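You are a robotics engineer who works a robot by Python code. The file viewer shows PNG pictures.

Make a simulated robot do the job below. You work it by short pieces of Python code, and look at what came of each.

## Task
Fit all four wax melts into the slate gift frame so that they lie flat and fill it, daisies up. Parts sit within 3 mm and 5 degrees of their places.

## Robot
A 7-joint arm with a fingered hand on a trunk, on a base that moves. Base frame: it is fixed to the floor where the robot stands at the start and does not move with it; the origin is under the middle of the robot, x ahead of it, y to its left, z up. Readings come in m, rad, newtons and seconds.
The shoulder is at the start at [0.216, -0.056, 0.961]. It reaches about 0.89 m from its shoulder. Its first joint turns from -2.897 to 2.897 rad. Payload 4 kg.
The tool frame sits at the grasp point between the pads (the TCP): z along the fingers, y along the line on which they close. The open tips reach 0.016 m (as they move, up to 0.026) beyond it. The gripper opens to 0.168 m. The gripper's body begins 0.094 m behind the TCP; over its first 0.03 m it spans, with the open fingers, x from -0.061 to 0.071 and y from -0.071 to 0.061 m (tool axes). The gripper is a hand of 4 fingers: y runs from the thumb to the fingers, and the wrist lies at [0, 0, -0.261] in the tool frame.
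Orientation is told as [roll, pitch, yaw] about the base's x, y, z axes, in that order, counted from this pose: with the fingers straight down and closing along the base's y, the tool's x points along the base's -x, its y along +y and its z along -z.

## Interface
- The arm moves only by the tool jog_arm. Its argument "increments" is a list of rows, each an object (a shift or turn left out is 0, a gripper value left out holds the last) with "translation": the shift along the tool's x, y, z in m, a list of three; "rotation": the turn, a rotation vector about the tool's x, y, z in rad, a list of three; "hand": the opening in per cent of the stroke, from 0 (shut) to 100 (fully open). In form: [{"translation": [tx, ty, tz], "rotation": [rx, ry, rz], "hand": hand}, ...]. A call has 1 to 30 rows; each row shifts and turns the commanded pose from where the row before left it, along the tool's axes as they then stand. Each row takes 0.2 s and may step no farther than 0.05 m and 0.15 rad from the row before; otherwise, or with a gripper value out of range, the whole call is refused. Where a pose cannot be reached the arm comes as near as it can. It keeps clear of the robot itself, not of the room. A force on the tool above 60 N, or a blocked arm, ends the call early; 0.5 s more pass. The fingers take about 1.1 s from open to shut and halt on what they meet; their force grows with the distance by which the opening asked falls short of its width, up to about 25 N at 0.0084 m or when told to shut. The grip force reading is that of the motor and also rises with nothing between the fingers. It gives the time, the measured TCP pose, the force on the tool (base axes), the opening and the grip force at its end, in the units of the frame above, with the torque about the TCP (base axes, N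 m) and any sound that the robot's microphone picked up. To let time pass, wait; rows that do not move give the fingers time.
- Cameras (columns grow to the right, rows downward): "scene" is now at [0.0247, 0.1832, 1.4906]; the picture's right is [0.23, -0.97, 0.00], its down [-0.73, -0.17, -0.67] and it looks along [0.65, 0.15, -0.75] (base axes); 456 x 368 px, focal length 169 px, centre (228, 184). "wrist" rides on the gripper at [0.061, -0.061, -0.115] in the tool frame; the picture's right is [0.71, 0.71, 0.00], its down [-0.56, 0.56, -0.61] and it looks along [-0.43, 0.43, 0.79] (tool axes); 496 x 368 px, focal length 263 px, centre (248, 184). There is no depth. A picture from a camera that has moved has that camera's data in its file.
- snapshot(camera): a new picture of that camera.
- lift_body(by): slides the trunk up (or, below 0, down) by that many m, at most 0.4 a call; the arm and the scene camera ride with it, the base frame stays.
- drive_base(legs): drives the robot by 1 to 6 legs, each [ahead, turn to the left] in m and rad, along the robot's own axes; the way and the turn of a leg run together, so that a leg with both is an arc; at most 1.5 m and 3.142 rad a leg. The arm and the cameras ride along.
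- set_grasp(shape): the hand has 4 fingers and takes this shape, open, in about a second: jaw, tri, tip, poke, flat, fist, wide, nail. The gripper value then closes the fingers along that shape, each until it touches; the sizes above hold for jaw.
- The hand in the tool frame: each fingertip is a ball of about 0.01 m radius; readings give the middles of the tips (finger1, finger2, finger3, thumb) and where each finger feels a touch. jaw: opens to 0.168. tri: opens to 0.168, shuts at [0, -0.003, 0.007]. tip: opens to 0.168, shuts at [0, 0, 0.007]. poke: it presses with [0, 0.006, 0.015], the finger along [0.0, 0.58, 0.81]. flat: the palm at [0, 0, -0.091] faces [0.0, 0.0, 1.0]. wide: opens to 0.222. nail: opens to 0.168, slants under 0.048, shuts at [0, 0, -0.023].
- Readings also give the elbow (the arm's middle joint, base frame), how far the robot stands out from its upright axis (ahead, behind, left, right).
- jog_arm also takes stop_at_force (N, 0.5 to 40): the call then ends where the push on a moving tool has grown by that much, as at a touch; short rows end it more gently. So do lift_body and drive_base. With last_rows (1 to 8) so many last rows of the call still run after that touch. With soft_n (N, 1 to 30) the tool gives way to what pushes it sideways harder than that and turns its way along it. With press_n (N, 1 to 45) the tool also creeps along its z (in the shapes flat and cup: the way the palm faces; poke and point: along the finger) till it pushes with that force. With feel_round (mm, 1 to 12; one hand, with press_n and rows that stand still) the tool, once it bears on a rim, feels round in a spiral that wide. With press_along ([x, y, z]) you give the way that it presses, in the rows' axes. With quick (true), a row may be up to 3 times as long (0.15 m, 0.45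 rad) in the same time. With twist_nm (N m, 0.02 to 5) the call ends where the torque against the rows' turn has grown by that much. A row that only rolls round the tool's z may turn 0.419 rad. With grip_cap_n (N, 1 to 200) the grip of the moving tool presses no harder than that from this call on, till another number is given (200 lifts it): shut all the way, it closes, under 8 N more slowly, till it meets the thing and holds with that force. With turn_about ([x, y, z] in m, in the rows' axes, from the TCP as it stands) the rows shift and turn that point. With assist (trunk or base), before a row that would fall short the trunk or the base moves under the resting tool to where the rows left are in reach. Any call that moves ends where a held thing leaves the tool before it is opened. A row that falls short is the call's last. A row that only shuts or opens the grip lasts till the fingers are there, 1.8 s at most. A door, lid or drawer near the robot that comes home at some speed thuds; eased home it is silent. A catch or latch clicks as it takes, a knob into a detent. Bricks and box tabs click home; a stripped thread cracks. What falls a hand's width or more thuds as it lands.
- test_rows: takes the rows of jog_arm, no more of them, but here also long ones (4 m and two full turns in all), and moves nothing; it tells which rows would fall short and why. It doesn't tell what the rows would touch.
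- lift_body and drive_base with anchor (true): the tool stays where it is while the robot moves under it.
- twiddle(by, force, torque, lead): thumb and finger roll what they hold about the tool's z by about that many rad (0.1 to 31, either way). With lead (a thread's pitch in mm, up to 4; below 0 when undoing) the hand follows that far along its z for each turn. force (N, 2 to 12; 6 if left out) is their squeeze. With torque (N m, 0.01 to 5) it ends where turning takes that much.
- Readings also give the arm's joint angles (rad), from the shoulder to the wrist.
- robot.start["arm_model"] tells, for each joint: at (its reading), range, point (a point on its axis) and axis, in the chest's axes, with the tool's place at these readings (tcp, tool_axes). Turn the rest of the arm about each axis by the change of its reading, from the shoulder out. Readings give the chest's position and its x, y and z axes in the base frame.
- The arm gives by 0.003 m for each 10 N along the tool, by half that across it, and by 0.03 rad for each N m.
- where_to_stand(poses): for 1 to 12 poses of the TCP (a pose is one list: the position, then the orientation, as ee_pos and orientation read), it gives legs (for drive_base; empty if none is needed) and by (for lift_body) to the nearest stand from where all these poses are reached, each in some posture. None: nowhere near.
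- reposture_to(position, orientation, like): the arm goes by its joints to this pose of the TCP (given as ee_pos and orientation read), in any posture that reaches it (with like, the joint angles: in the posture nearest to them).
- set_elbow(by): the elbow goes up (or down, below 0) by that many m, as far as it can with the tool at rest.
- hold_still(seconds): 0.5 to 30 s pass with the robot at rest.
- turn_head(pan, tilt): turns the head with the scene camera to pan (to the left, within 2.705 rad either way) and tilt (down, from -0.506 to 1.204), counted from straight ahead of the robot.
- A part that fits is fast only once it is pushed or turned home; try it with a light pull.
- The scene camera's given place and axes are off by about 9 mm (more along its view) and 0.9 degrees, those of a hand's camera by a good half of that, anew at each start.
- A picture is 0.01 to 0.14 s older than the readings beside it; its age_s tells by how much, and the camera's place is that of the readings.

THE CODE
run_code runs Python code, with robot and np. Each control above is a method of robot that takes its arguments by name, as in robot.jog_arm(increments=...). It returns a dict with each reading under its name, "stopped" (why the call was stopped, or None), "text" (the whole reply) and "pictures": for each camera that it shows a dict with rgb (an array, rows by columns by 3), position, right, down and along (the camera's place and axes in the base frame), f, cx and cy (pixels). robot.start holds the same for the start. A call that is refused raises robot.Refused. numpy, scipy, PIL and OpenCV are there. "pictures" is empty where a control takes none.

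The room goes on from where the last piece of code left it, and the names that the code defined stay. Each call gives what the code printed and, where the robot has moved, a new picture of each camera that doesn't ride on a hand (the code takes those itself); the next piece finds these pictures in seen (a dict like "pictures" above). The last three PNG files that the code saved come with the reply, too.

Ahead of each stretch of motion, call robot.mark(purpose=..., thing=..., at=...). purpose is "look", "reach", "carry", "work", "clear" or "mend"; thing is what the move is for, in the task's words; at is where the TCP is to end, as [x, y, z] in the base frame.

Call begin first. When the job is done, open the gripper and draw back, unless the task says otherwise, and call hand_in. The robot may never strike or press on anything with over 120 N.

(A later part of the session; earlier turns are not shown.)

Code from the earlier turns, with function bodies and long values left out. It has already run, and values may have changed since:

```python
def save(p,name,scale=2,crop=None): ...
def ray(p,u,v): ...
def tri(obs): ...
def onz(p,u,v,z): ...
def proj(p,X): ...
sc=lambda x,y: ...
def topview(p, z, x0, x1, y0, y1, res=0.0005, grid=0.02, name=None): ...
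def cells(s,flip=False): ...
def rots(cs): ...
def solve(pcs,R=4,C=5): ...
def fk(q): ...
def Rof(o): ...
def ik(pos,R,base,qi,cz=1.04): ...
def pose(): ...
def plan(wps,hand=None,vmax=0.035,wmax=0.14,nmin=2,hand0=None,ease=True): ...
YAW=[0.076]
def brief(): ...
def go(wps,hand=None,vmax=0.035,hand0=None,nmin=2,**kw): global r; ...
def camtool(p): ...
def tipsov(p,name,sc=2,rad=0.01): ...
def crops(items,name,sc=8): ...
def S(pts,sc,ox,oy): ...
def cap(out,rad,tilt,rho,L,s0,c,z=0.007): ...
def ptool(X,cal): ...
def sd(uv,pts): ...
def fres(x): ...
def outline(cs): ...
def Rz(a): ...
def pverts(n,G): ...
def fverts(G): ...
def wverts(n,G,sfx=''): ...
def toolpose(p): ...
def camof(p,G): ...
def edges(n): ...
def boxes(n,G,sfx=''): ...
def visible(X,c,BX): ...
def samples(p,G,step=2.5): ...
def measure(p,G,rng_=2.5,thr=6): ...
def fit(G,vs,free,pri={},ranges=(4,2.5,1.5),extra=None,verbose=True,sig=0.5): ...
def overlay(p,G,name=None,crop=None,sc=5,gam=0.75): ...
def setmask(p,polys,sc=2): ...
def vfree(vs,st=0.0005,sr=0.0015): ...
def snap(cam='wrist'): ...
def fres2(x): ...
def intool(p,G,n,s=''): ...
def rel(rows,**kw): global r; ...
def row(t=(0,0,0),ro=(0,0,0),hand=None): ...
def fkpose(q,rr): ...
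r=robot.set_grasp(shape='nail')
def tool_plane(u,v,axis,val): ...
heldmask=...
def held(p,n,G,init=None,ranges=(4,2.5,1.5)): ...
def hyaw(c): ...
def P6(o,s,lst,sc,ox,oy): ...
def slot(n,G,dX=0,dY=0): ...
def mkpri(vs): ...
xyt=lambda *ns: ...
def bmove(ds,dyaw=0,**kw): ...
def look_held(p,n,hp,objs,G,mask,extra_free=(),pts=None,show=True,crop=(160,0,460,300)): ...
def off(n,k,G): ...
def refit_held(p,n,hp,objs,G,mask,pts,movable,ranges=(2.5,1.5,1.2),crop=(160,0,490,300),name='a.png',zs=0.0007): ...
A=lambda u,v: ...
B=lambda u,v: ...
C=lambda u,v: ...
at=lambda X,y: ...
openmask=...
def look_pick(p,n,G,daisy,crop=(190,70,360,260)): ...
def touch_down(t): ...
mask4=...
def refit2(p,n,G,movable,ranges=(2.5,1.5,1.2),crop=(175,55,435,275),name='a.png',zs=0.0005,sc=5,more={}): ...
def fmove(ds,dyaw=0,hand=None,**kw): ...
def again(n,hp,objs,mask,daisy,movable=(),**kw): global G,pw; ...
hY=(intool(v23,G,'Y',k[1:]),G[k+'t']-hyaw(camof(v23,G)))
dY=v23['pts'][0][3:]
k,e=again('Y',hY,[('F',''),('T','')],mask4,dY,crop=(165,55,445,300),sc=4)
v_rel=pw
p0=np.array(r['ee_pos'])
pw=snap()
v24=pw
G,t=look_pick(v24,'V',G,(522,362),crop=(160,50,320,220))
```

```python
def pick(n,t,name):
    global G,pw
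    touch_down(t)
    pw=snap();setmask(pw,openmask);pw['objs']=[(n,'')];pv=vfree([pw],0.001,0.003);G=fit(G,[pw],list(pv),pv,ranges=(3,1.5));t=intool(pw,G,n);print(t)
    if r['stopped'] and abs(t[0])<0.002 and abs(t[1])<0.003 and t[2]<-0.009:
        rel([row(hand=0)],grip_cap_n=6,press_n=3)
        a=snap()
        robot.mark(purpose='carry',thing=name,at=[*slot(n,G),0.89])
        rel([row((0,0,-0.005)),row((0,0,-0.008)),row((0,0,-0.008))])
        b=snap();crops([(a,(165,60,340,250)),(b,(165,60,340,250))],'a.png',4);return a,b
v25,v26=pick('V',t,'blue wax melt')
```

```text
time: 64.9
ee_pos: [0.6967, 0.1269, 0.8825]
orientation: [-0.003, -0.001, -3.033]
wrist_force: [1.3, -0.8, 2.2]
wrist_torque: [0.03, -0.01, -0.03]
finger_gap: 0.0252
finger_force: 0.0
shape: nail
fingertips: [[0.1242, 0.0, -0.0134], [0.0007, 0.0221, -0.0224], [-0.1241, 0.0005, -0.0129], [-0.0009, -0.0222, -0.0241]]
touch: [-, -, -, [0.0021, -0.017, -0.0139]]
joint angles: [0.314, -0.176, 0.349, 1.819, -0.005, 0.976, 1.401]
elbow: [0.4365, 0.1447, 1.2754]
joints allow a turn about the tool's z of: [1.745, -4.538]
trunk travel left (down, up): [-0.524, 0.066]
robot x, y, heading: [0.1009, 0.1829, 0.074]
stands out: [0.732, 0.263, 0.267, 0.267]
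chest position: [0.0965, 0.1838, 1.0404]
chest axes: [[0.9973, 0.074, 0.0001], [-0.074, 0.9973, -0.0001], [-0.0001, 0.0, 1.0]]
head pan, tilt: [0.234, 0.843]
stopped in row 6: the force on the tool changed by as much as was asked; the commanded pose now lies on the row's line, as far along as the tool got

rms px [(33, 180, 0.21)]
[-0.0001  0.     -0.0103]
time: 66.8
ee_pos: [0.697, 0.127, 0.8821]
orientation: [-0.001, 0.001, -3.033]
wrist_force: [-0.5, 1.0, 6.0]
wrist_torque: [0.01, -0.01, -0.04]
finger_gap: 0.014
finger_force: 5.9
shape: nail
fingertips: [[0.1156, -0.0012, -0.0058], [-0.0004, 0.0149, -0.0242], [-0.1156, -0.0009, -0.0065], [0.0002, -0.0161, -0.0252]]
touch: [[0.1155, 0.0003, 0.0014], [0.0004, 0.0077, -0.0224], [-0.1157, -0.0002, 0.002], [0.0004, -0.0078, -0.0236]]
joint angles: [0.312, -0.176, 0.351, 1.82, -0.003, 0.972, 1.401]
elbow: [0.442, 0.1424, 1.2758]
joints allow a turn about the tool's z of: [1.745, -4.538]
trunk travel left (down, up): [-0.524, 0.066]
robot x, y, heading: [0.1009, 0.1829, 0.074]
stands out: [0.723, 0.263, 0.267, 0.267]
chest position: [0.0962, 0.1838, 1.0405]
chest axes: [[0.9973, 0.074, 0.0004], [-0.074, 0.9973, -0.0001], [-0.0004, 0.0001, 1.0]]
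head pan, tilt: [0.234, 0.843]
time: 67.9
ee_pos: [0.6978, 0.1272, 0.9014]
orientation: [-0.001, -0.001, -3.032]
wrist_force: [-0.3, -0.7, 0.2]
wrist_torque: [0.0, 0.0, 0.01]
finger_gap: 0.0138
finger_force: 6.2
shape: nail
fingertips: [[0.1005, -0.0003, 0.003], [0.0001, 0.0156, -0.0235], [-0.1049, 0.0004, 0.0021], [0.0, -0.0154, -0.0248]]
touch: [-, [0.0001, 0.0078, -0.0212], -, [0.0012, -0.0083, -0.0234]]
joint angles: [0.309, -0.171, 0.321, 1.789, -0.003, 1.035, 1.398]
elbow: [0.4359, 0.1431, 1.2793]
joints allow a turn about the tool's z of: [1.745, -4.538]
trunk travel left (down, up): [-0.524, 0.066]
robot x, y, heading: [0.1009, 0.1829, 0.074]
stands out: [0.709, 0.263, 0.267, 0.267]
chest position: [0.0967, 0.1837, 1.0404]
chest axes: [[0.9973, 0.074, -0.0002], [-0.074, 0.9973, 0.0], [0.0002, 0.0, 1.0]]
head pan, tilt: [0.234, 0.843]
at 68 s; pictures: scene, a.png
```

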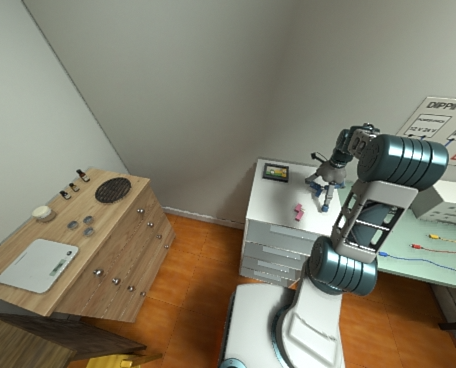

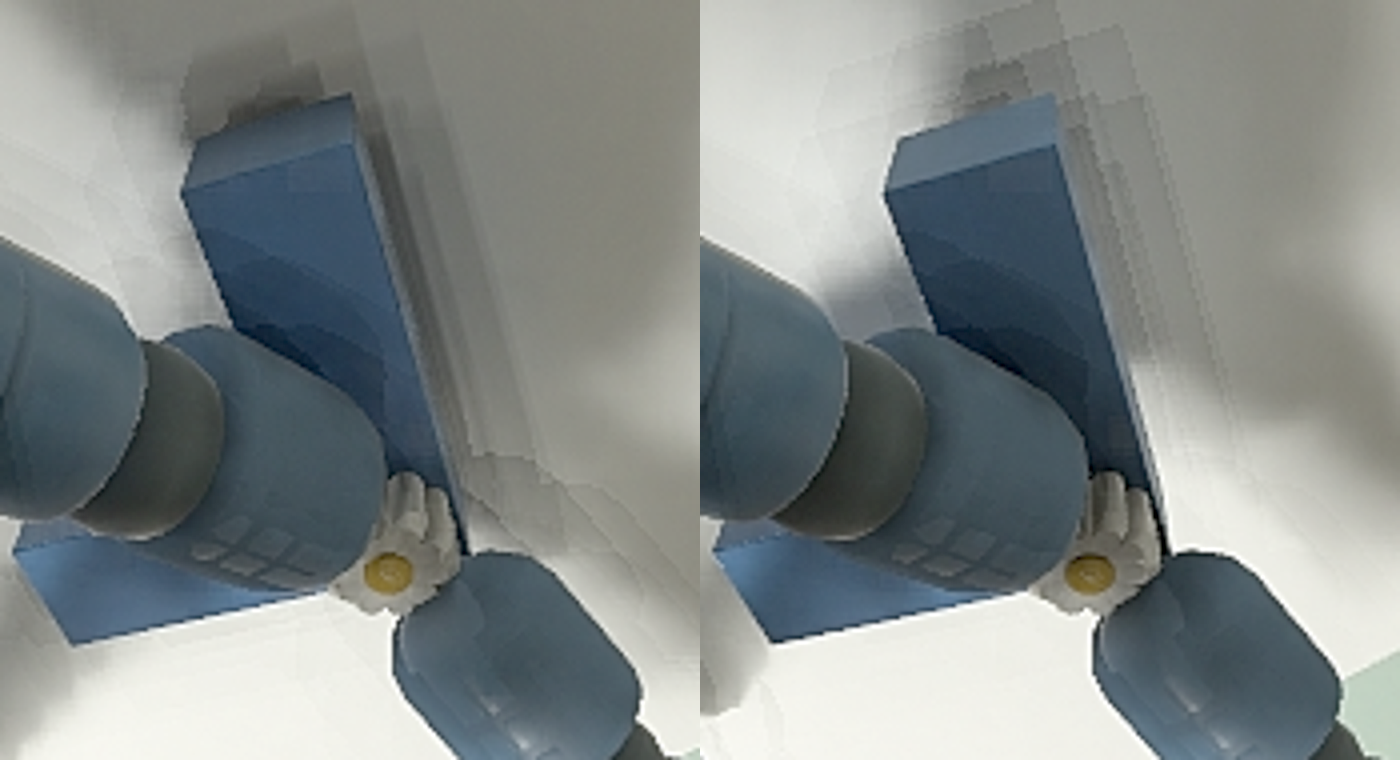

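```python
setmask(v25,heldmask);v25['objs']=[('V','')];dV=(165+389/4,60+574/4);v25['pts']=[('V','',-1,*dV)]
pv=vfree([v25],0.0005,0.002);G=fit(G,[v25],xyt('V')+list(pv),pv,ranges=(2.5,1.5,1.2))
hV=(intool(v25,G,'V'),G['Vt']-hyaw(camof(v25,G)));print(hV)
psi=G['Ft']-hV[1];tg=slot('V',G)-(Rof([0,0,psi])@hV[0])[:2];print(psi,tg)
YAW[0]=-3.032
wps=[([0.70,0.135,0.928],-2.95),([0.745,0.255,0.948],-2.0),([tg[0]-0.004,tg[1]-0.006,0.936],psi-0.04),([tg[0],tg[1],0.911],psi)]
print(robot.test_rows(increments=plan(wps,vmax=0.025)[0])['text'])
go(wps,vmax=0.025)
pw=snap();save(pw,'w.png',2);v27=pw
```

```text
Vx=697.14(0.50) Vy=127.17(0.51) Vt=-1955.75(2.41)
rms px [(34, 172, 0.2)]
(array([ 0.0002,  0.0004, -0.0111]), np.float64(1.0760361087140486))
-1.026669559913469 [0.7965 0.3717]
every row is in reach
fingertips at the last pose, as now bent (base frame): [[0.741, 0.458, 0.908], [0.807, 0.38, 0.935], [0.848, 0.283, 0.909], [0.781, 0.364, 0.936]]
time: 72.2
ee_pos: [0.7934, 0.3722, 0.9092]
orientation: [-0.001, 0.004, -1.026]
wrist_force: [-0.2, 0.4, -0.7]
wrist_torque: [-0.01, -0.02, 0.01]
finger_gap: 0.0138
finger_force: 5.7
shape: nail
fingertips: [[0.0973, -0.0006, 0.0055], [0.0001, 0.0156, -0.0235], [-0.0968, -0.0004, 0.005], [0.0, -0.0154, -0.0248]]
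touch: [-, [0.0005, 0.0085, -0.023], -, [0.0022, -0.0079, -0.0232]]
joint angles: [0.063, -0.354, 0.827, 0.942, -0.01, 1.372, -0.171]
elbow: [0.525, 0.2663, 1.1927]
joints allow a turn about the tool's z of: [3.316, -3.665]
trunk travel left (down, up): [-0.524, 0.066]
robot x, y, heading: [0.1009, 0.1829, 0.074]
stands out: [0.792, 0.263, 0.267, 0.267]
chest position: [0.0965, 0.1838, 1.0404]
chest axes: [[0.9973, 0.074, 0.0], [-0.074, 0.9973, -0.0001], [0.0, 0.0, 1.0]]
head pan, tilt: [0.234, 0.843]
at 72 s; pictures: scene, w.png
```

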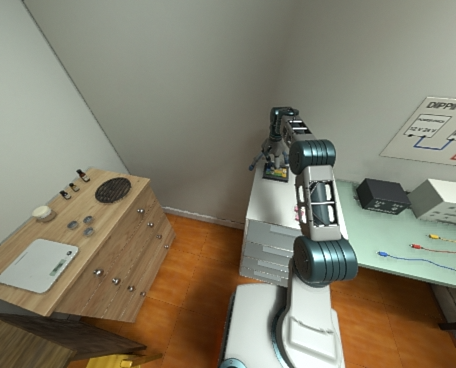

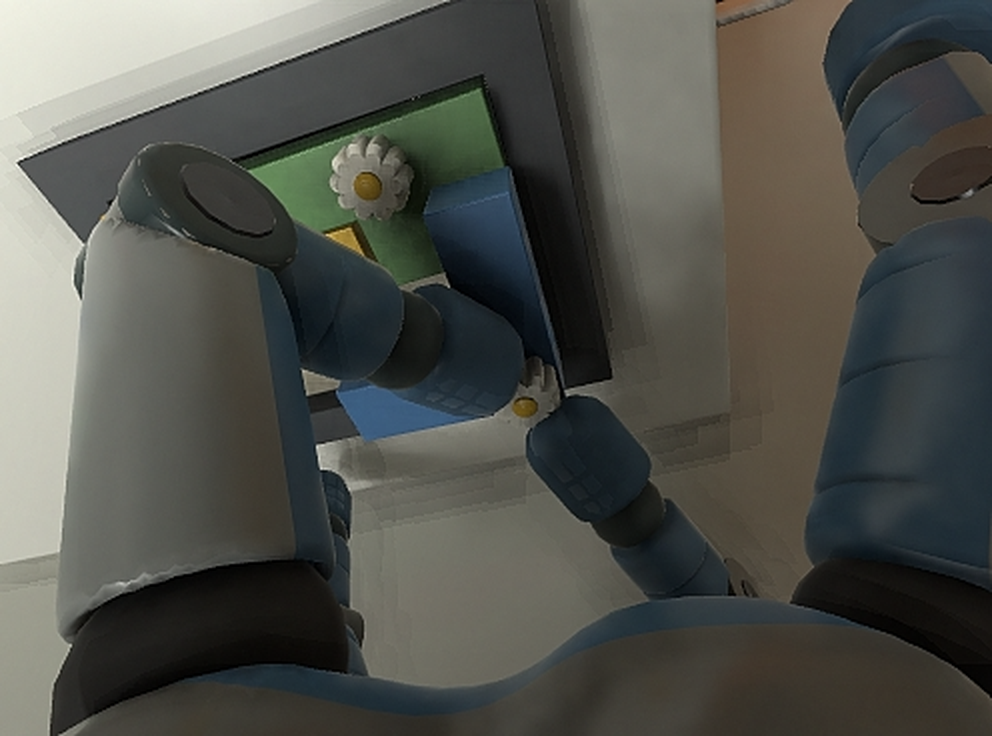

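```python
G['Yx'],G['Yy']=slot('Y',G);G['Yt']=G['Ft'];G['Yz']=G['Tz']=G['ff']+0.0012;G['Yrx']=G['Yry']=0
for a in 'xyt':G['V0'+a]=G['V'+a]
mask5=[[(0,736),(55,610),(72,270),(115,195),(130,152),(175,138),(250,163),(300,220),(400,275),(408,292),(440,282),(505,312),(528,350),(520,400),(490,420),(400,398),(365,383),(305,375),(340,510),(365,640),(345,736)]]+mask4[1:]
setmask(v27,mask5);v27['objs']=[('F',''),('T',''),('Y','')]
G,fr=held(v27,'V',G,hV)
overlay(v27,G,'a.png',(0,0,320,240),4,gam=0.5);
```

```text
a.png (0, 0, 320, 240) 4
at 72 s; pictures: a.png
```

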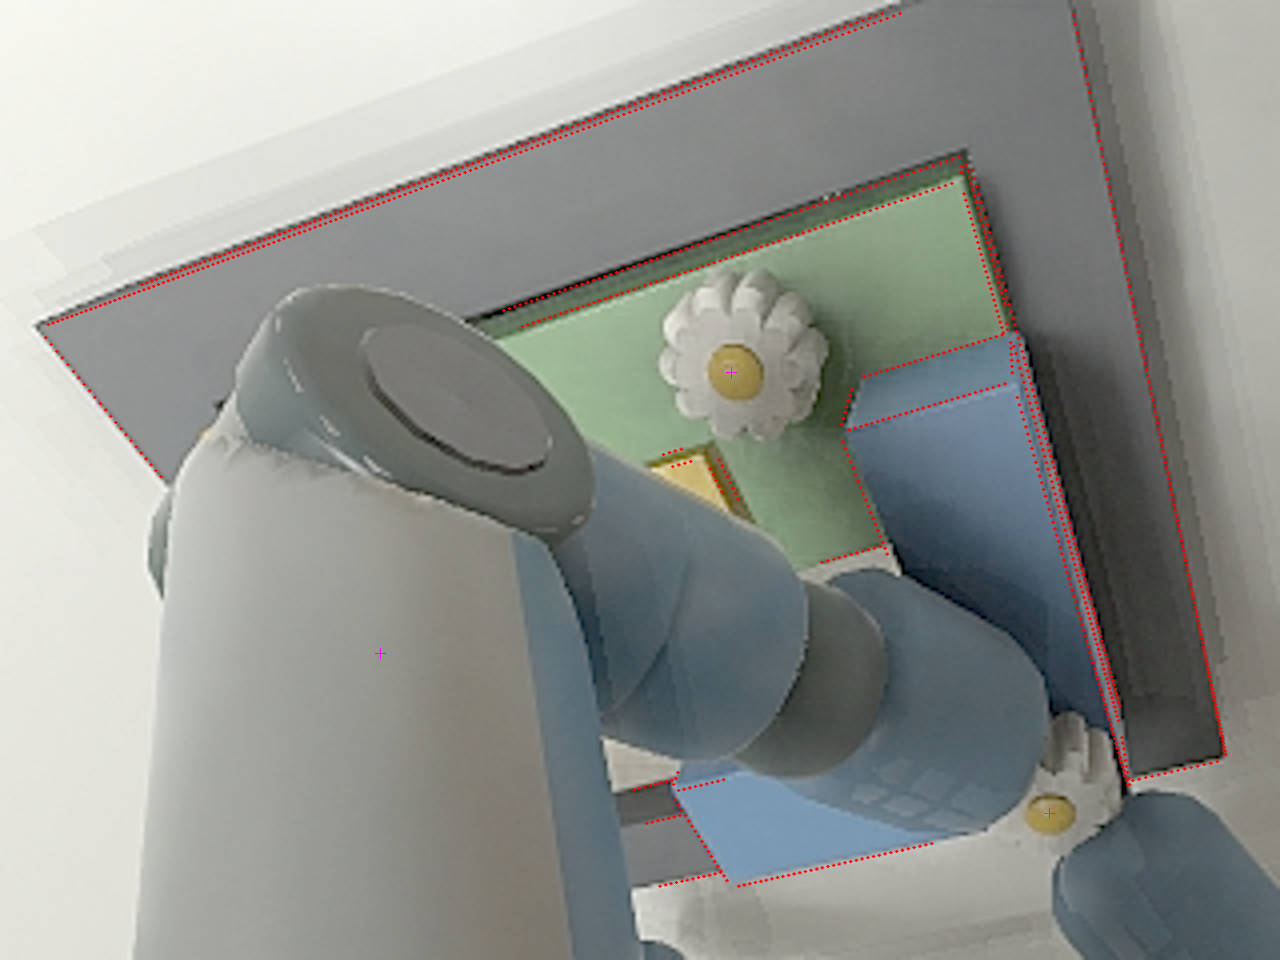

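```python
kV='Vh%d'%v27['id']
v27['pts']=P6('V',kV[1:],[(-1,1050,815)],4,0,0)+P6('Y','',[(-1,736,373)],4,0,0)
vs=[v_rel,v27];pr=vfree(vs,0.001,0.003);pr.update({kV+'rx':(0,.01),kV+'ry':(0,.01),kV+'z':(G[kV+'z'],.001),'Yz':(G['Yz'],.002),'Tz':(G['Tz'],.002)})
pr.update({'Fx':(G['Fx'],.002),'Fy':(G['Fy'],.002),'Ft':(G['Ft'],.02)})
G=fit(G,vs,xyt('Y','T',kV)+list(pr),pr,ranges=(2,1.5,1.2))
off('T','T',G);off('Y','Y',G);off('V',kV,G);print(intool(v27,G,'V',kV[1:]))
overlay(v27,G,'a.png',(100,20,320,240),5,gam=0.5);overlay(v_rel,G,'b.png',(165,55,445,300),4,gam=0.5);
```

```text
Yx=741.45(0.67) Yy=350.80(0.67) Yt=67.05(2.34) Tx=763.43(0.69) Ty=293.67(0.69) Tt=48.44(3.29) Vh36x=793.18(0.67) Vh36y=373.09(0.67) Vh36t=36.31(2.52) Vh36rx=15.32(3.00) Vh36ry=1.78(3.90) Vh36z=28.09(0.19) Yz=8.44(0.12) Tz=8.32(0.17) Fx=770.27(0.67) Fy=332.65(0.67) Ft=49.98(2.14)
rms px [(31, 652, 0.19), (36, 577, 0.21)]
T off slot mm [ 0.7108 -0.6072] yaw mrad -1.541315613056489 z 1.1553757269799607
Y off slot mm [0.6078 0.5688] yaw mrad 17.069441386353017 z 1.2785027802668398
Vh36 off slot mm [-3.5813  1.2612] yaw mrad -13.668879615466485 z 20.929369653428015
[ 0.0004  0.0004 -0.0117]
a.png (100, 20, 320, 240) 5
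b.png (165, 55, 445, 300) 4
at 72 s; pictures: a.png, b.png
```

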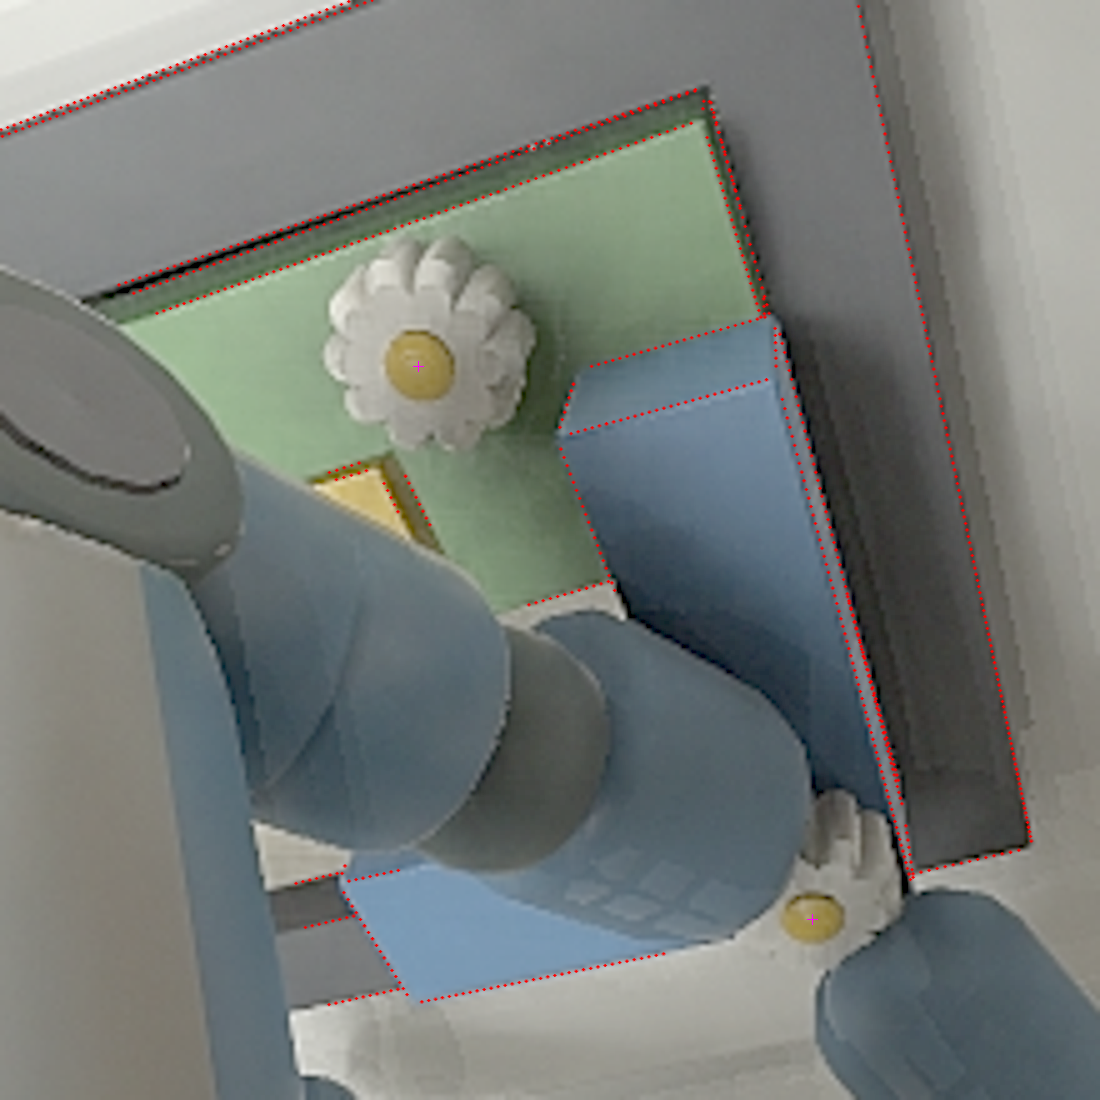

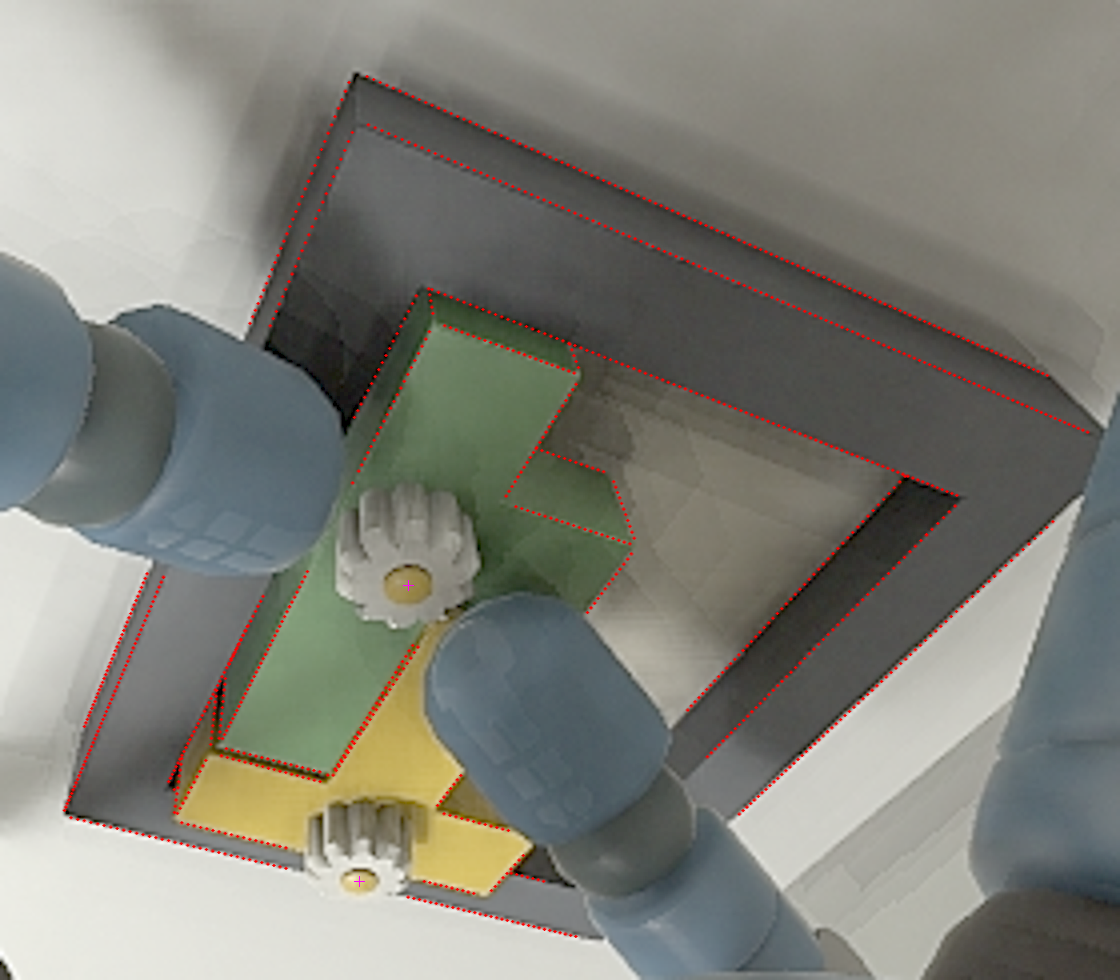

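```python
hV=(intool(v27,G,'V',kV[1:]),G[kV+'t']-hyaw(camof(v27,G)));dV=v27['pts'][0][3:]
fmove([(3.0,0.3,-1),(1.3,0.1,-1.5),(0,0,-2.3),(0,0,-2.3)],dyaw=0.014,stop_at_force=2.5)
OB=[('F',''),('T',''),('Y','')]
k,e=again('V',hV,OB,mask5,dV,crop=(100,20,340,260),sc=4)
```

```text
time: 73.3
ee_pos: [0.7982, 0.3723, 0.9033]
orientation: [0.0, 0.002, -1.008]
wrist_force: [-0.3, 0.2, 0.4]
wrist_torque: [0.0, 0.0, 0.0]
finger_gap: 0.0138
finger_force: 5.1
shape: nail
fingertips: [[0.0973, -0.0006, 0.0055], [0.0001, 0.0156, -0.0235], [-0.0968, -0.0004, 0.005], [0.0, -0.0154, -0.0248]]
touch: [-, [-0.0003, 0.0081, -0.0229], -, [0.002, -0.0082, -0.0233]]
joint angles: [0.056, -0.342, 0.853, 0.916, -0.01, 1.372, -0.192]
elbow: [0.5283, 0.2707, 1.1865]
joints allow a turn about the tool's z of: [3.316, -3.665]
trunk travel left (down, up): [-0.524, 0.066]
robot x, y, heading: [0.1009, 0.1829, 0.074]
stands out: [0.796, 0.263, 0.267, 0.267]
chest position: [0.0967, 0.1838, 1.0404]
chest axes: [[0.9973, 0.074, -0.0002], [-0.074, 0.9973, -0.0001], [0.0002, 0.0001, 1.0]]
head pan, tilt: [0.234, 0.843]
Vh37x=797.92(0.08) Vh37y=373.52(0.06) Vh37z=22.49(0.17) Vh37t=56.36(1.36) Vh37rx=18.83(2.93) Vh37ry=-2.14(3.68)
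rms px [(37, 707, 0.19)]
Vh37 off slot mm [1.1657 1.4551] yaw mrad 6.381379283451727 z 15.327145749433456
in tool [ 0.0004  0.0003 -0.0117] 1.065447411973629
e [0.7979 0.3731 0.9035] dv [0.4, 0.6, 0.3, 0.4, -4.3, -1.0]
a.png (100, 20, 340, 260) 4
at 73 s; pictures: scene, a.png
```

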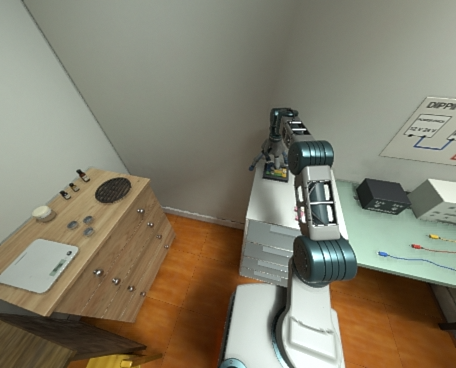

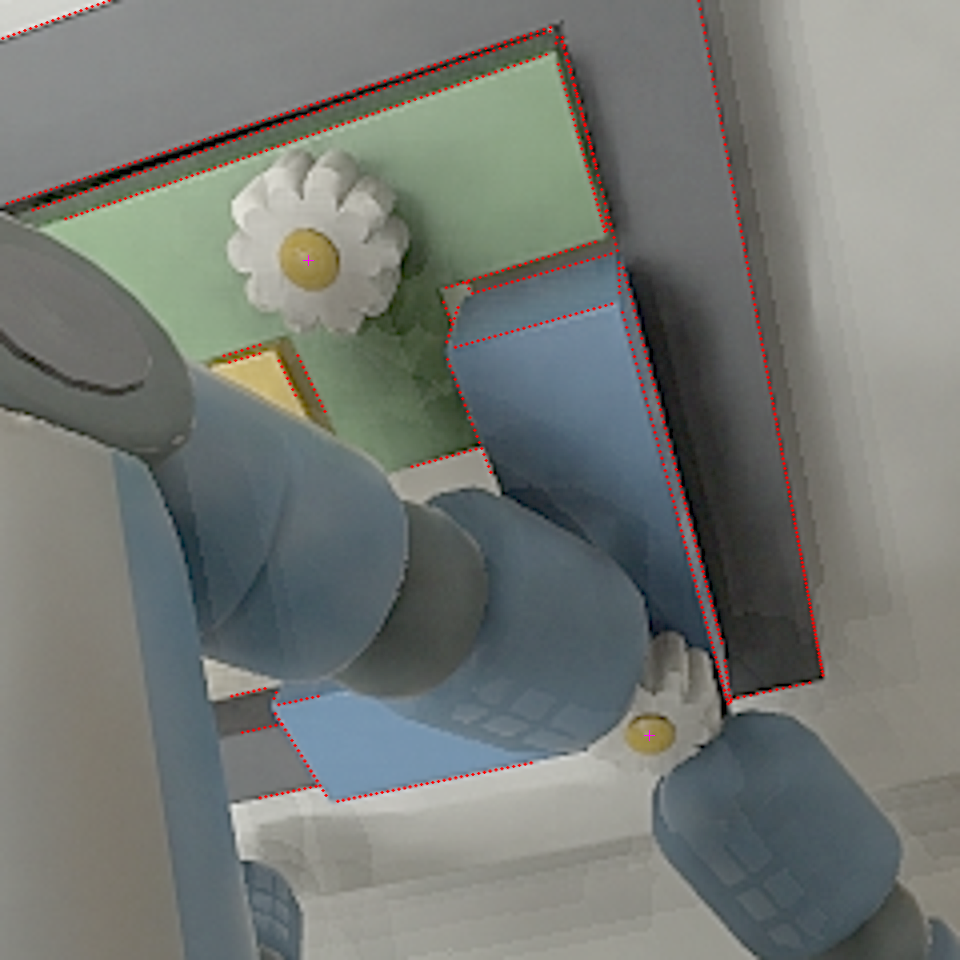

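```python
fmove([(-0.5,-0.8,-1.3),(-0.4,-0.8,-1.2)],dyaw=-0.004,stop_at_force=2.5)
k,e=again('V',hV,OB,mask5,dV,crop=(100,20,340,260),sc=4,movable=['Y'])
```

```text
time: 74.2
ee_pos: [0.7959, 0.3702, 0.9004]
orientation: [0.001, 0.003, -1.01]
wrist_force: [-0.3, -0.3, -0.2]
wrist_torque: [0.01, -0.01, -0.01]
finger_gap: 0.0136
finger_force: 5.8
shape: nail
fingertips: [[0.0973, -0.0006, 0.0055], [0.0001, 0.0156, -0.0235], [-0.0968, -0.0004, 0.005], [0.0, -0.0154, -0.0248]]
touch: [-, [-0.0001, 0.0083, -0.0224], -, [0.0012, -0.0069, -0.0225]]
joint angles: [0.063, -0.349, 0.846, 0.935, -0.009, 1.36, -0.192]
elbow: [0.5302, 0.2684, 1.1861]
joints allow a turn about the tool's z of: [3.316, -3.665]
trunk travel left (down, up): [-0.524, 0.066]
robot x, y, heading: [0.1009, 0.1829, 0.074]
stands out: [0.794, 0.263, 0.267, 0.267]
chest position: [0.0966, 0.1839, 1.0404]
chest axes: [[0.9973, 0.074, -0.0001], [-0.074, 0.9973, -0.0001], [0.0001, 0.0002, 1.0]]
head pan, tilt: [0.234, 0.843]
Vh38x=796.72(0.09) Vh38y=372.03(0.07) Vh38z=20.23(0.18) Vh38t=50.57(1.35) Vh38rx=21.20(3.04) Vh38ry=7.75(4.05) Yx=741.49(0.03) Yy=350.78(0.06) Yt=66.26(1.33)
rms px [(38, 693, 0.21)]
Y off slot mm [0.6509 0.5478] yaw mrad 16.283121299561575 z 1.2785027802668398
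Vh38 off slot mm [-0.1032  0.0277] yaw mrad 0.5960178320479764 z 13.06499532166886
in tool [ 0.0004  0.0003 -0.0116] 1.0603697720336591
e [0.7966 0.3716 0.9014] dv [0.6, 0.6, 0.9, 1.0, 0.2, -0.8]
a.png (100, 20, 340, 260) 4
at 74 s; pictures: scene, a.png
```

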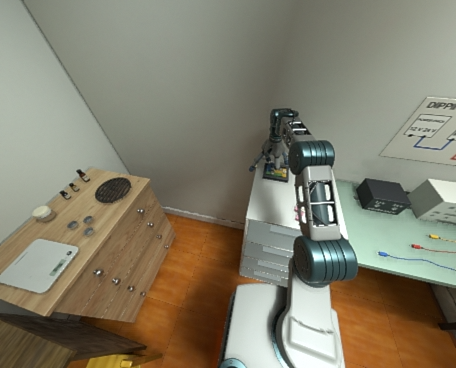

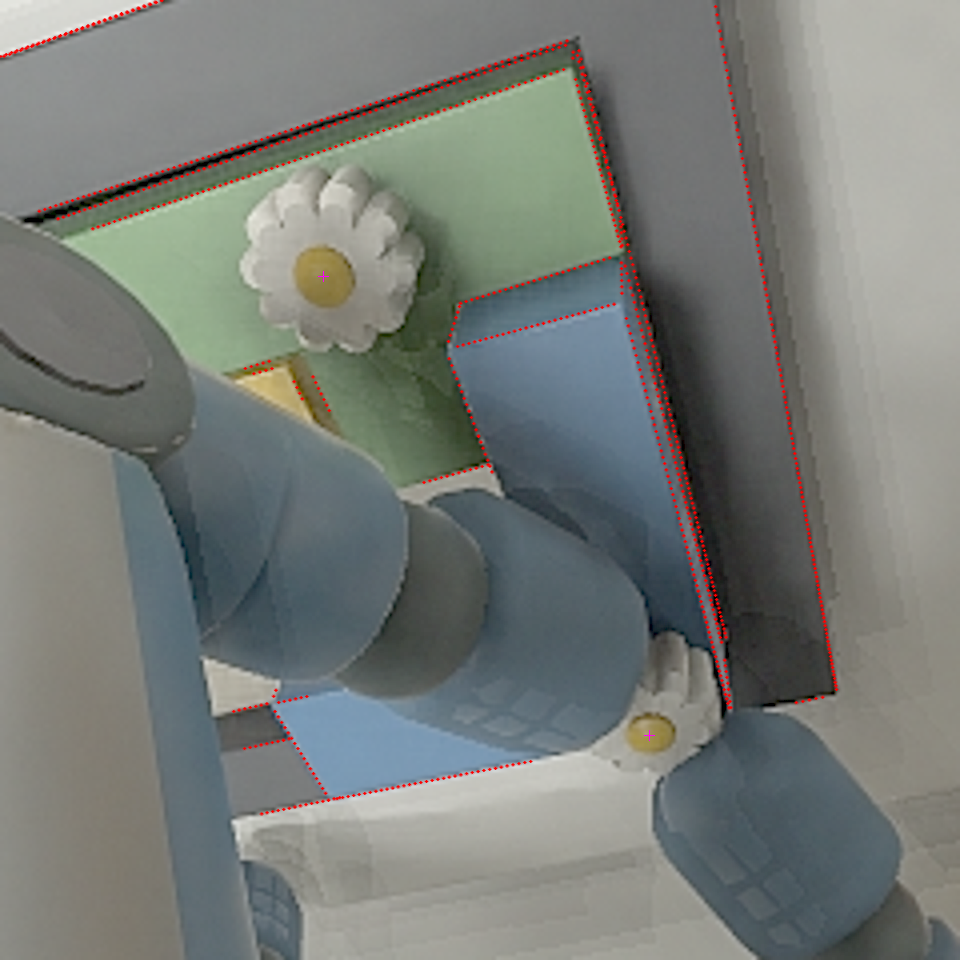

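```python
fmove([(0,-0.2,-2)]+[(0,0,-2)]*4+[(0,0,-1.5)]*2,stop_at_force=2.5)
k,e=again('V',hV,OB,mask5,dV,crop=(100,20,340,260),sc=4,movable=['Y'])
```

```text
time: 76.0
ee_pos: [0.7973, 0.3713, 0.8923]
orientation: [0.001, -0.005, -1.009]
wrist_force: [-0.1, -0.1, 0.9]
wrist_torque: [-0.16, -0.07, 0.04]
finger_gap: 0.0121
finger_force: 6.1
shape: nail
fingertips: [[0.0973, -0.0006, 0.0055], [0.0001, 0.0166, -0.0228], [-0.0968, -0.0004, 0.005], [0.0, -0.0154, -0.0248]]
touch: [-, [-0.0014, 0.008, -0.0223], [-0.0972, 0.0008, 0.0127], [0.0018, -0.0074, -0.024]]
joint angles: [0.066, -0.358, 0.855, 0.949, 0.01, 1.335, -0.208]
elbow: [0.5287, 0.2707, 1.1851]
joints allow a turn about the tool's z of: [3.316, -3.665]
trunk travel left (down, up): [-0.524, 0.066]
robot x, y, heading: [0.1009, 0.1829, 0.074]
stands out: [0.795, 0.263, 0.267, 0.267]
chest position: [0.0965, 0.1838, 1.0404]
chest axes: [[0.9973, 0.0741, 0.0], [-0.0741, 0.9973, -0.0001], [0.0, 0.0001, 1.0]]
head pan, tilt: [0.234, 0.843]
stopped in row 7: the force on the tool changed by as much as was asked; the commanded pose now lies on the row's line, as far along as the tool got
Vh39x=796.94(0.14) Vh39y=371.99(0.07) Vh39z=12.36(0.20) Vh39t=51.06(1.61) Vh39rx=-7.70(3.22) Vh39ry=22.62(6.98) Yx=740.54(0.03) Yy=351.14(0.06) Yt=58.54(1.76)
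rms px [(39, 676, 0.21)]
Y off slot mm [-0.2891  0.9575] yaw mrad 8.561469906020303 z 1.2785027802668398
Vh39 off slot mm [ 0.1136 -0.0261] yaw mrad 1.0806770490052255 z 5.198302027467438
in tool [ 0.0006 -0.0002 -0.0121] 1.0596228988120442
e [0.7974 0.3717 0.893 ] dv [0.3, 0.7, 0.6, 6.1, 2.6, -1.4]
a.png (100, 20, 340, 260) 4
at 76 s; pictures: scene, a.png
```

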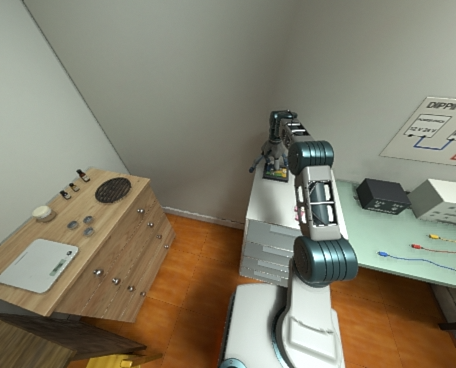

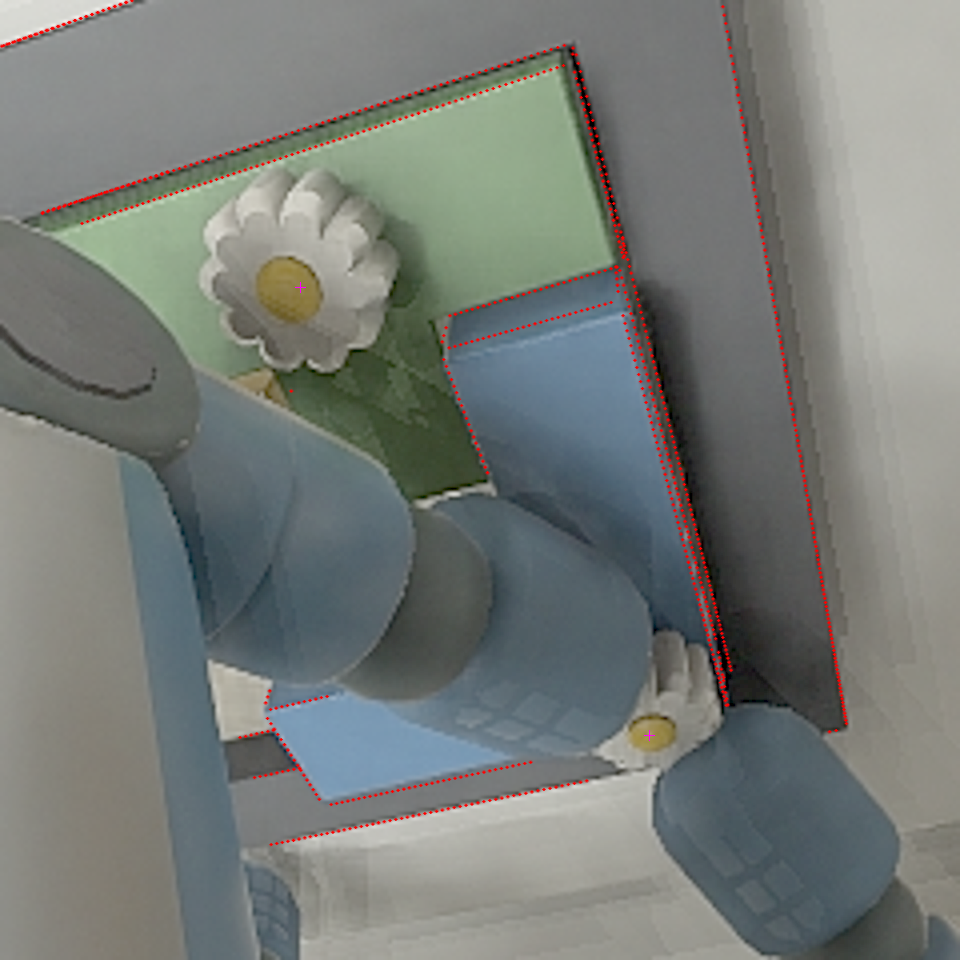

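```python
fmove([(0.9,0.5,0.3)])
robot.mark(purpose='work',thing='blue wax melt',at=[0.798,0.372,0.89])
rel([row(hand=15)])
pw=snap();v28=pw
crops([(pw,(100,20,340,260))],'a.png',4)
```

```text
time: 76.7
ee_pos: [0.7984, 0.3722, 0.8926]
orientation: [0.001, -0.003, -1.01]
wrist_force: [-1.0, -0.5, 1.9]
wrist_torque: [-0.1, -0.06, -0.01]
finger_gap: 0.0112
finger_force: 6.1
shape: nail
fingertips: [[0.0973, -0.0006, 0.0055], [0.0004, 0.0145, -0.0224], [-0.0968, -0.0004, 0.005], [0.0002, -0.0144, -0.0233]]
touch: [-, [-0.0011, 0.0084, -0.0222], [-0.0973, -0.0004, 0.0133], [0.0013, -0.0065, -0.0213]]
joint angles: [0.063, -0.353, 0.86, 0.941, 0.007, 1.34, -0.204]
elbow: [0.5273, 0.2693, 1.1844]
joints allow a turn about the tool's z of: [3.316, -3.665]
trunk travel left (down, up): [-0.524, 0.066]
robot x, y, heading: [0.1009, 0.1829, 0.074]
stands out: [0.795, 0.263, 0.267, 0.267]
chest position: [0.0964, 0.1838, 1.0404]
chest axes: [[0.9973, 0.0739, 0.0001], [-0.0739, 0.9973, -0.0001], [-0.0001, 0.0001, 1.0]]
head pan, tilt: [0.234, 0.843]
time: 78.0
ee_pos: [0.7986, 0.3722, 0.8923]
orientation: [0.0, 0.001, -1.01]
wrist_force: [-0.1, 0.7, -0.6]
mean force: [-0.38, -0.05, 0.56]
wrist_torque: [-0.04, -0.01, 0.0]
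finger_gap: 0.0263
finger_force: 0.0
shape: nail
fingertips: [[0.1224, 0.0004, -0.0111], [-0.0001, 0.0219, -0.0241], [-0.1225, 0.0, -0.0113], [-0.0001, -0.022, -0.0224]]
joint angles: [0.063, -0.349, 0.86, 0.941, -0.007, 1.34, -0.194]
elbow: [0.5342, 0.2679, 1.1807]
joints allow a turn about the tool's z of: [3.316, -3.665]
trunk travel left (down, up): [-0.524, 0.066]
robot x, y, heading: [0.101, 0.1829, 0.074]
stands out: [0.801, 0.263, 0.267, 0.267]
chest position: [0.0966, 0.1838, 1.0404]
chest axes: [[0.9973, 0.074, -0.0001], [-0.074, 0.9973, -0.0001], [0.0001, 0.0001, 1.0]]
head pan, tilt: [0.234, 0.843]
at 78 s; pictures: scene, a.png
```

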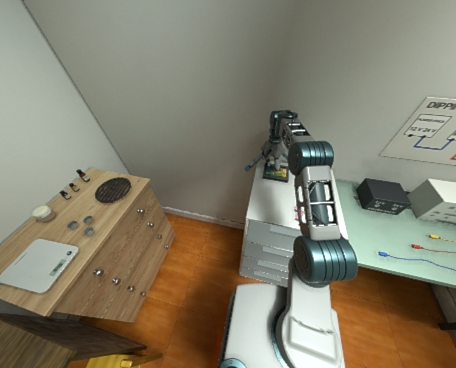

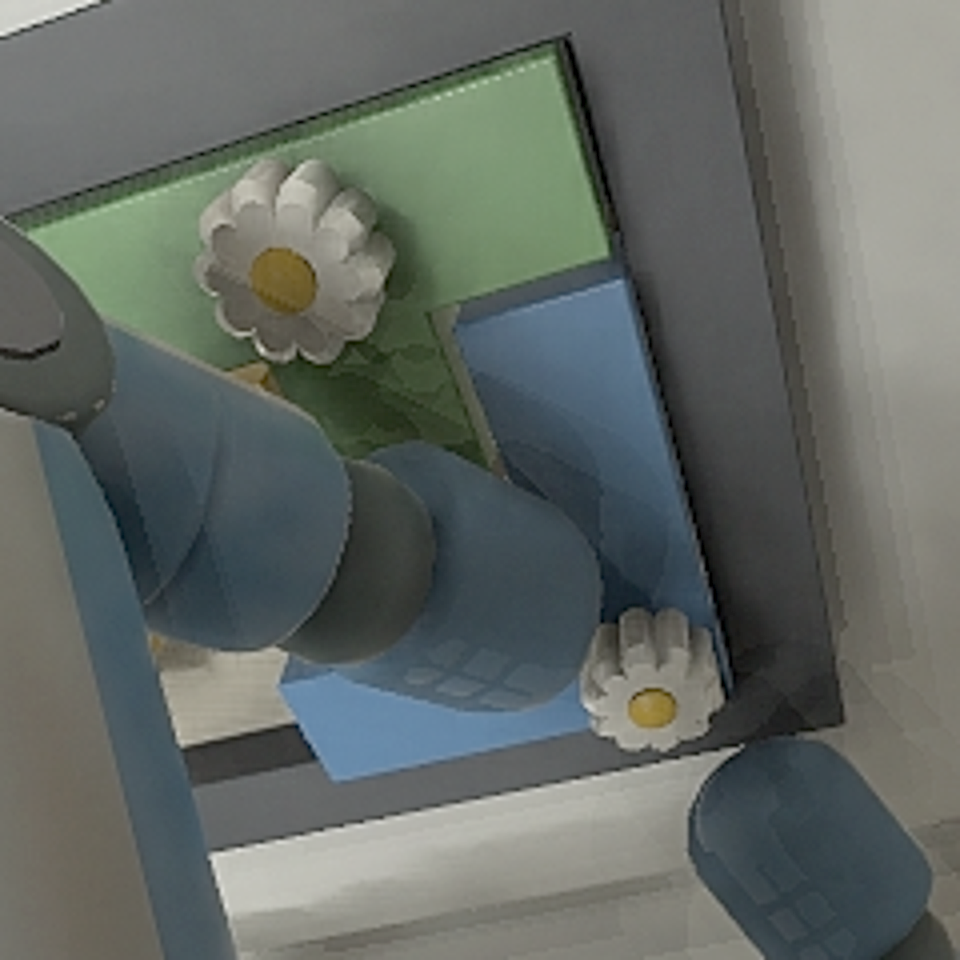

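```python
G['Vx'],G['Vy']=slot('V',G)+[0.0005,0.0008];G['Vt']=G['Ft'];G['Vz']=G['Tz']
setmask(v28,openmask);v28['objs']=[('F',''),('Y',''),('V','')]
v28['pts']=P6('V','',[(-1,652,708)],4,100,20)+P6('Y','',[(-1,283,281)],4,100,20)
G['Yy']-=0.001
G,_,_=refit2(v28,'',G,['V','Y'],crop=(100,20,340,260),sc=4,more={'Vz':(G['Vz'],.002),'Vrx':(0,.02),'Vry':(0,.02)})
```

```text
Vx=797.70(0.12) Vy=372.77(0.07) Vt=49.13(1.72) Yx=740.51(0.03) Yy=350.22(0.05) Yt=61.03(1.34) Vz=7.92(0.24) Vrx=-3.36(4.50) Vry=-1.31(5.22)
rms px [(40, 602, 0.23)]
V off slot mm [0.9131 0.7164] yaw mrad -0.8475864168710628 z 0.7566438295636135
Y off slot mm [-0.3578  0.0368] yaw mrad 11.055863140599199 z 1.2785027802668398
e [0.7982 0.3718 0.893 ] dv [-0.4, -0.2, 0.7, 0.7, 3.8, -1.0]
a.png (100, 20, 340, 260) 4
at 78 s; pictures: a.png
```

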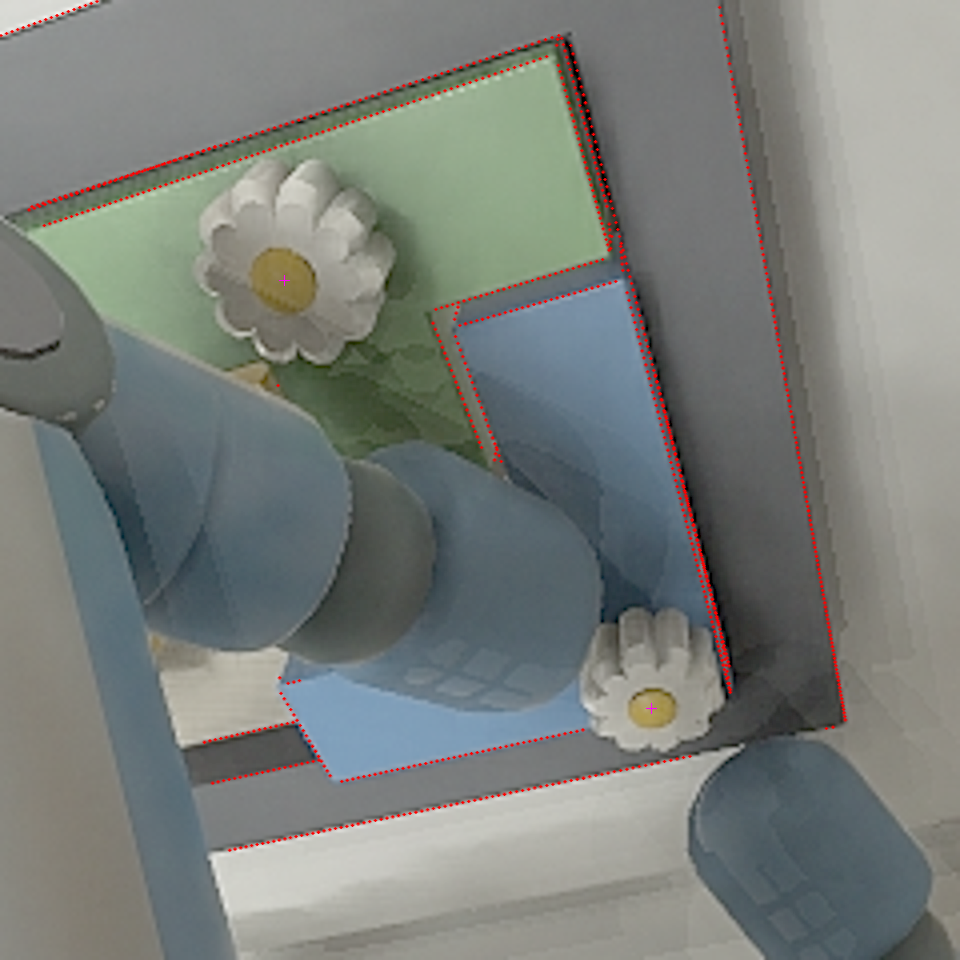

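```python
YAW[0]=-1.01;p0=np.array(r['ee_pos'])
wps=[(p0+[0,0,0.02],-1.01),([0.76,0.345,0.94],-1.02),([G['Nx']+0.015,G['Ny']+0.01,0.925],-1.08),([G['Nx'],G['Ny'],0.897],-1.086)]
tr=robot.test_rows(increments=plan(wps,vmax=0.027)[0])['text'];print(tr)
if 'every row' in tr:
    robot.mark(purpose='reach',thing='pink wax melt',at=[G['Nx'],G['Ny'],0.883])
    go(wps,vmax=0.027)
    pw=snap();save(pw,'w.png',2);v29=pw
```

```text
every row is in reach
fingertips at the last pose, as now bent (base frame): [[0.505, 0.309, 0.908], [0.581, 0.21, 0.921], [0.619, 0.091, 0.91], [0.543, 0.19, 0.92]]
time: 81.0
ee_pos: [0.5635, 0.2006, 0.8984]
orientation: [-0.002, 0.001, -1.083]
wrist_force: [-0.5, -0.1, 1.1]
wrist_torque: [0.0, 0.02, -0.01]
finger_gap: 0.0263
finger_force: 0.0
shape: nail
fingertips: [[0.1234, 0.0, -0.0125], [-0.0001, 0.0219, -0.0241], [-0.1235, 0.0003, -0.0119], [-0.0001, -0.022, -0.0224]]
joint angles: [0.499, -0.726, -0.065, 2.283, -0.002, 0.925, -0.185]
elbow: [0.3254, 0.1247, 1.3032]
joints allow a turn about the tool's z of: [3.491, -2.967]
trunk travel left (down, up): [-0.524, 0.066]
robot x, y, heading: [0.101, 0.1829, 0.074]
stands out: [0.556, 0.263, 0.267, 0.267]
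chest position: [0.0967, 0.1837, 1.0404]
chest axes: [[0.9973, 0.074, -0.0001], [-0.074, 0.9973, 0.0], [0.0001, 0.0, 1.0]]
head pan, tilt: [0.234, 0.843]
at 81 s; pictures: scene, w.png
```

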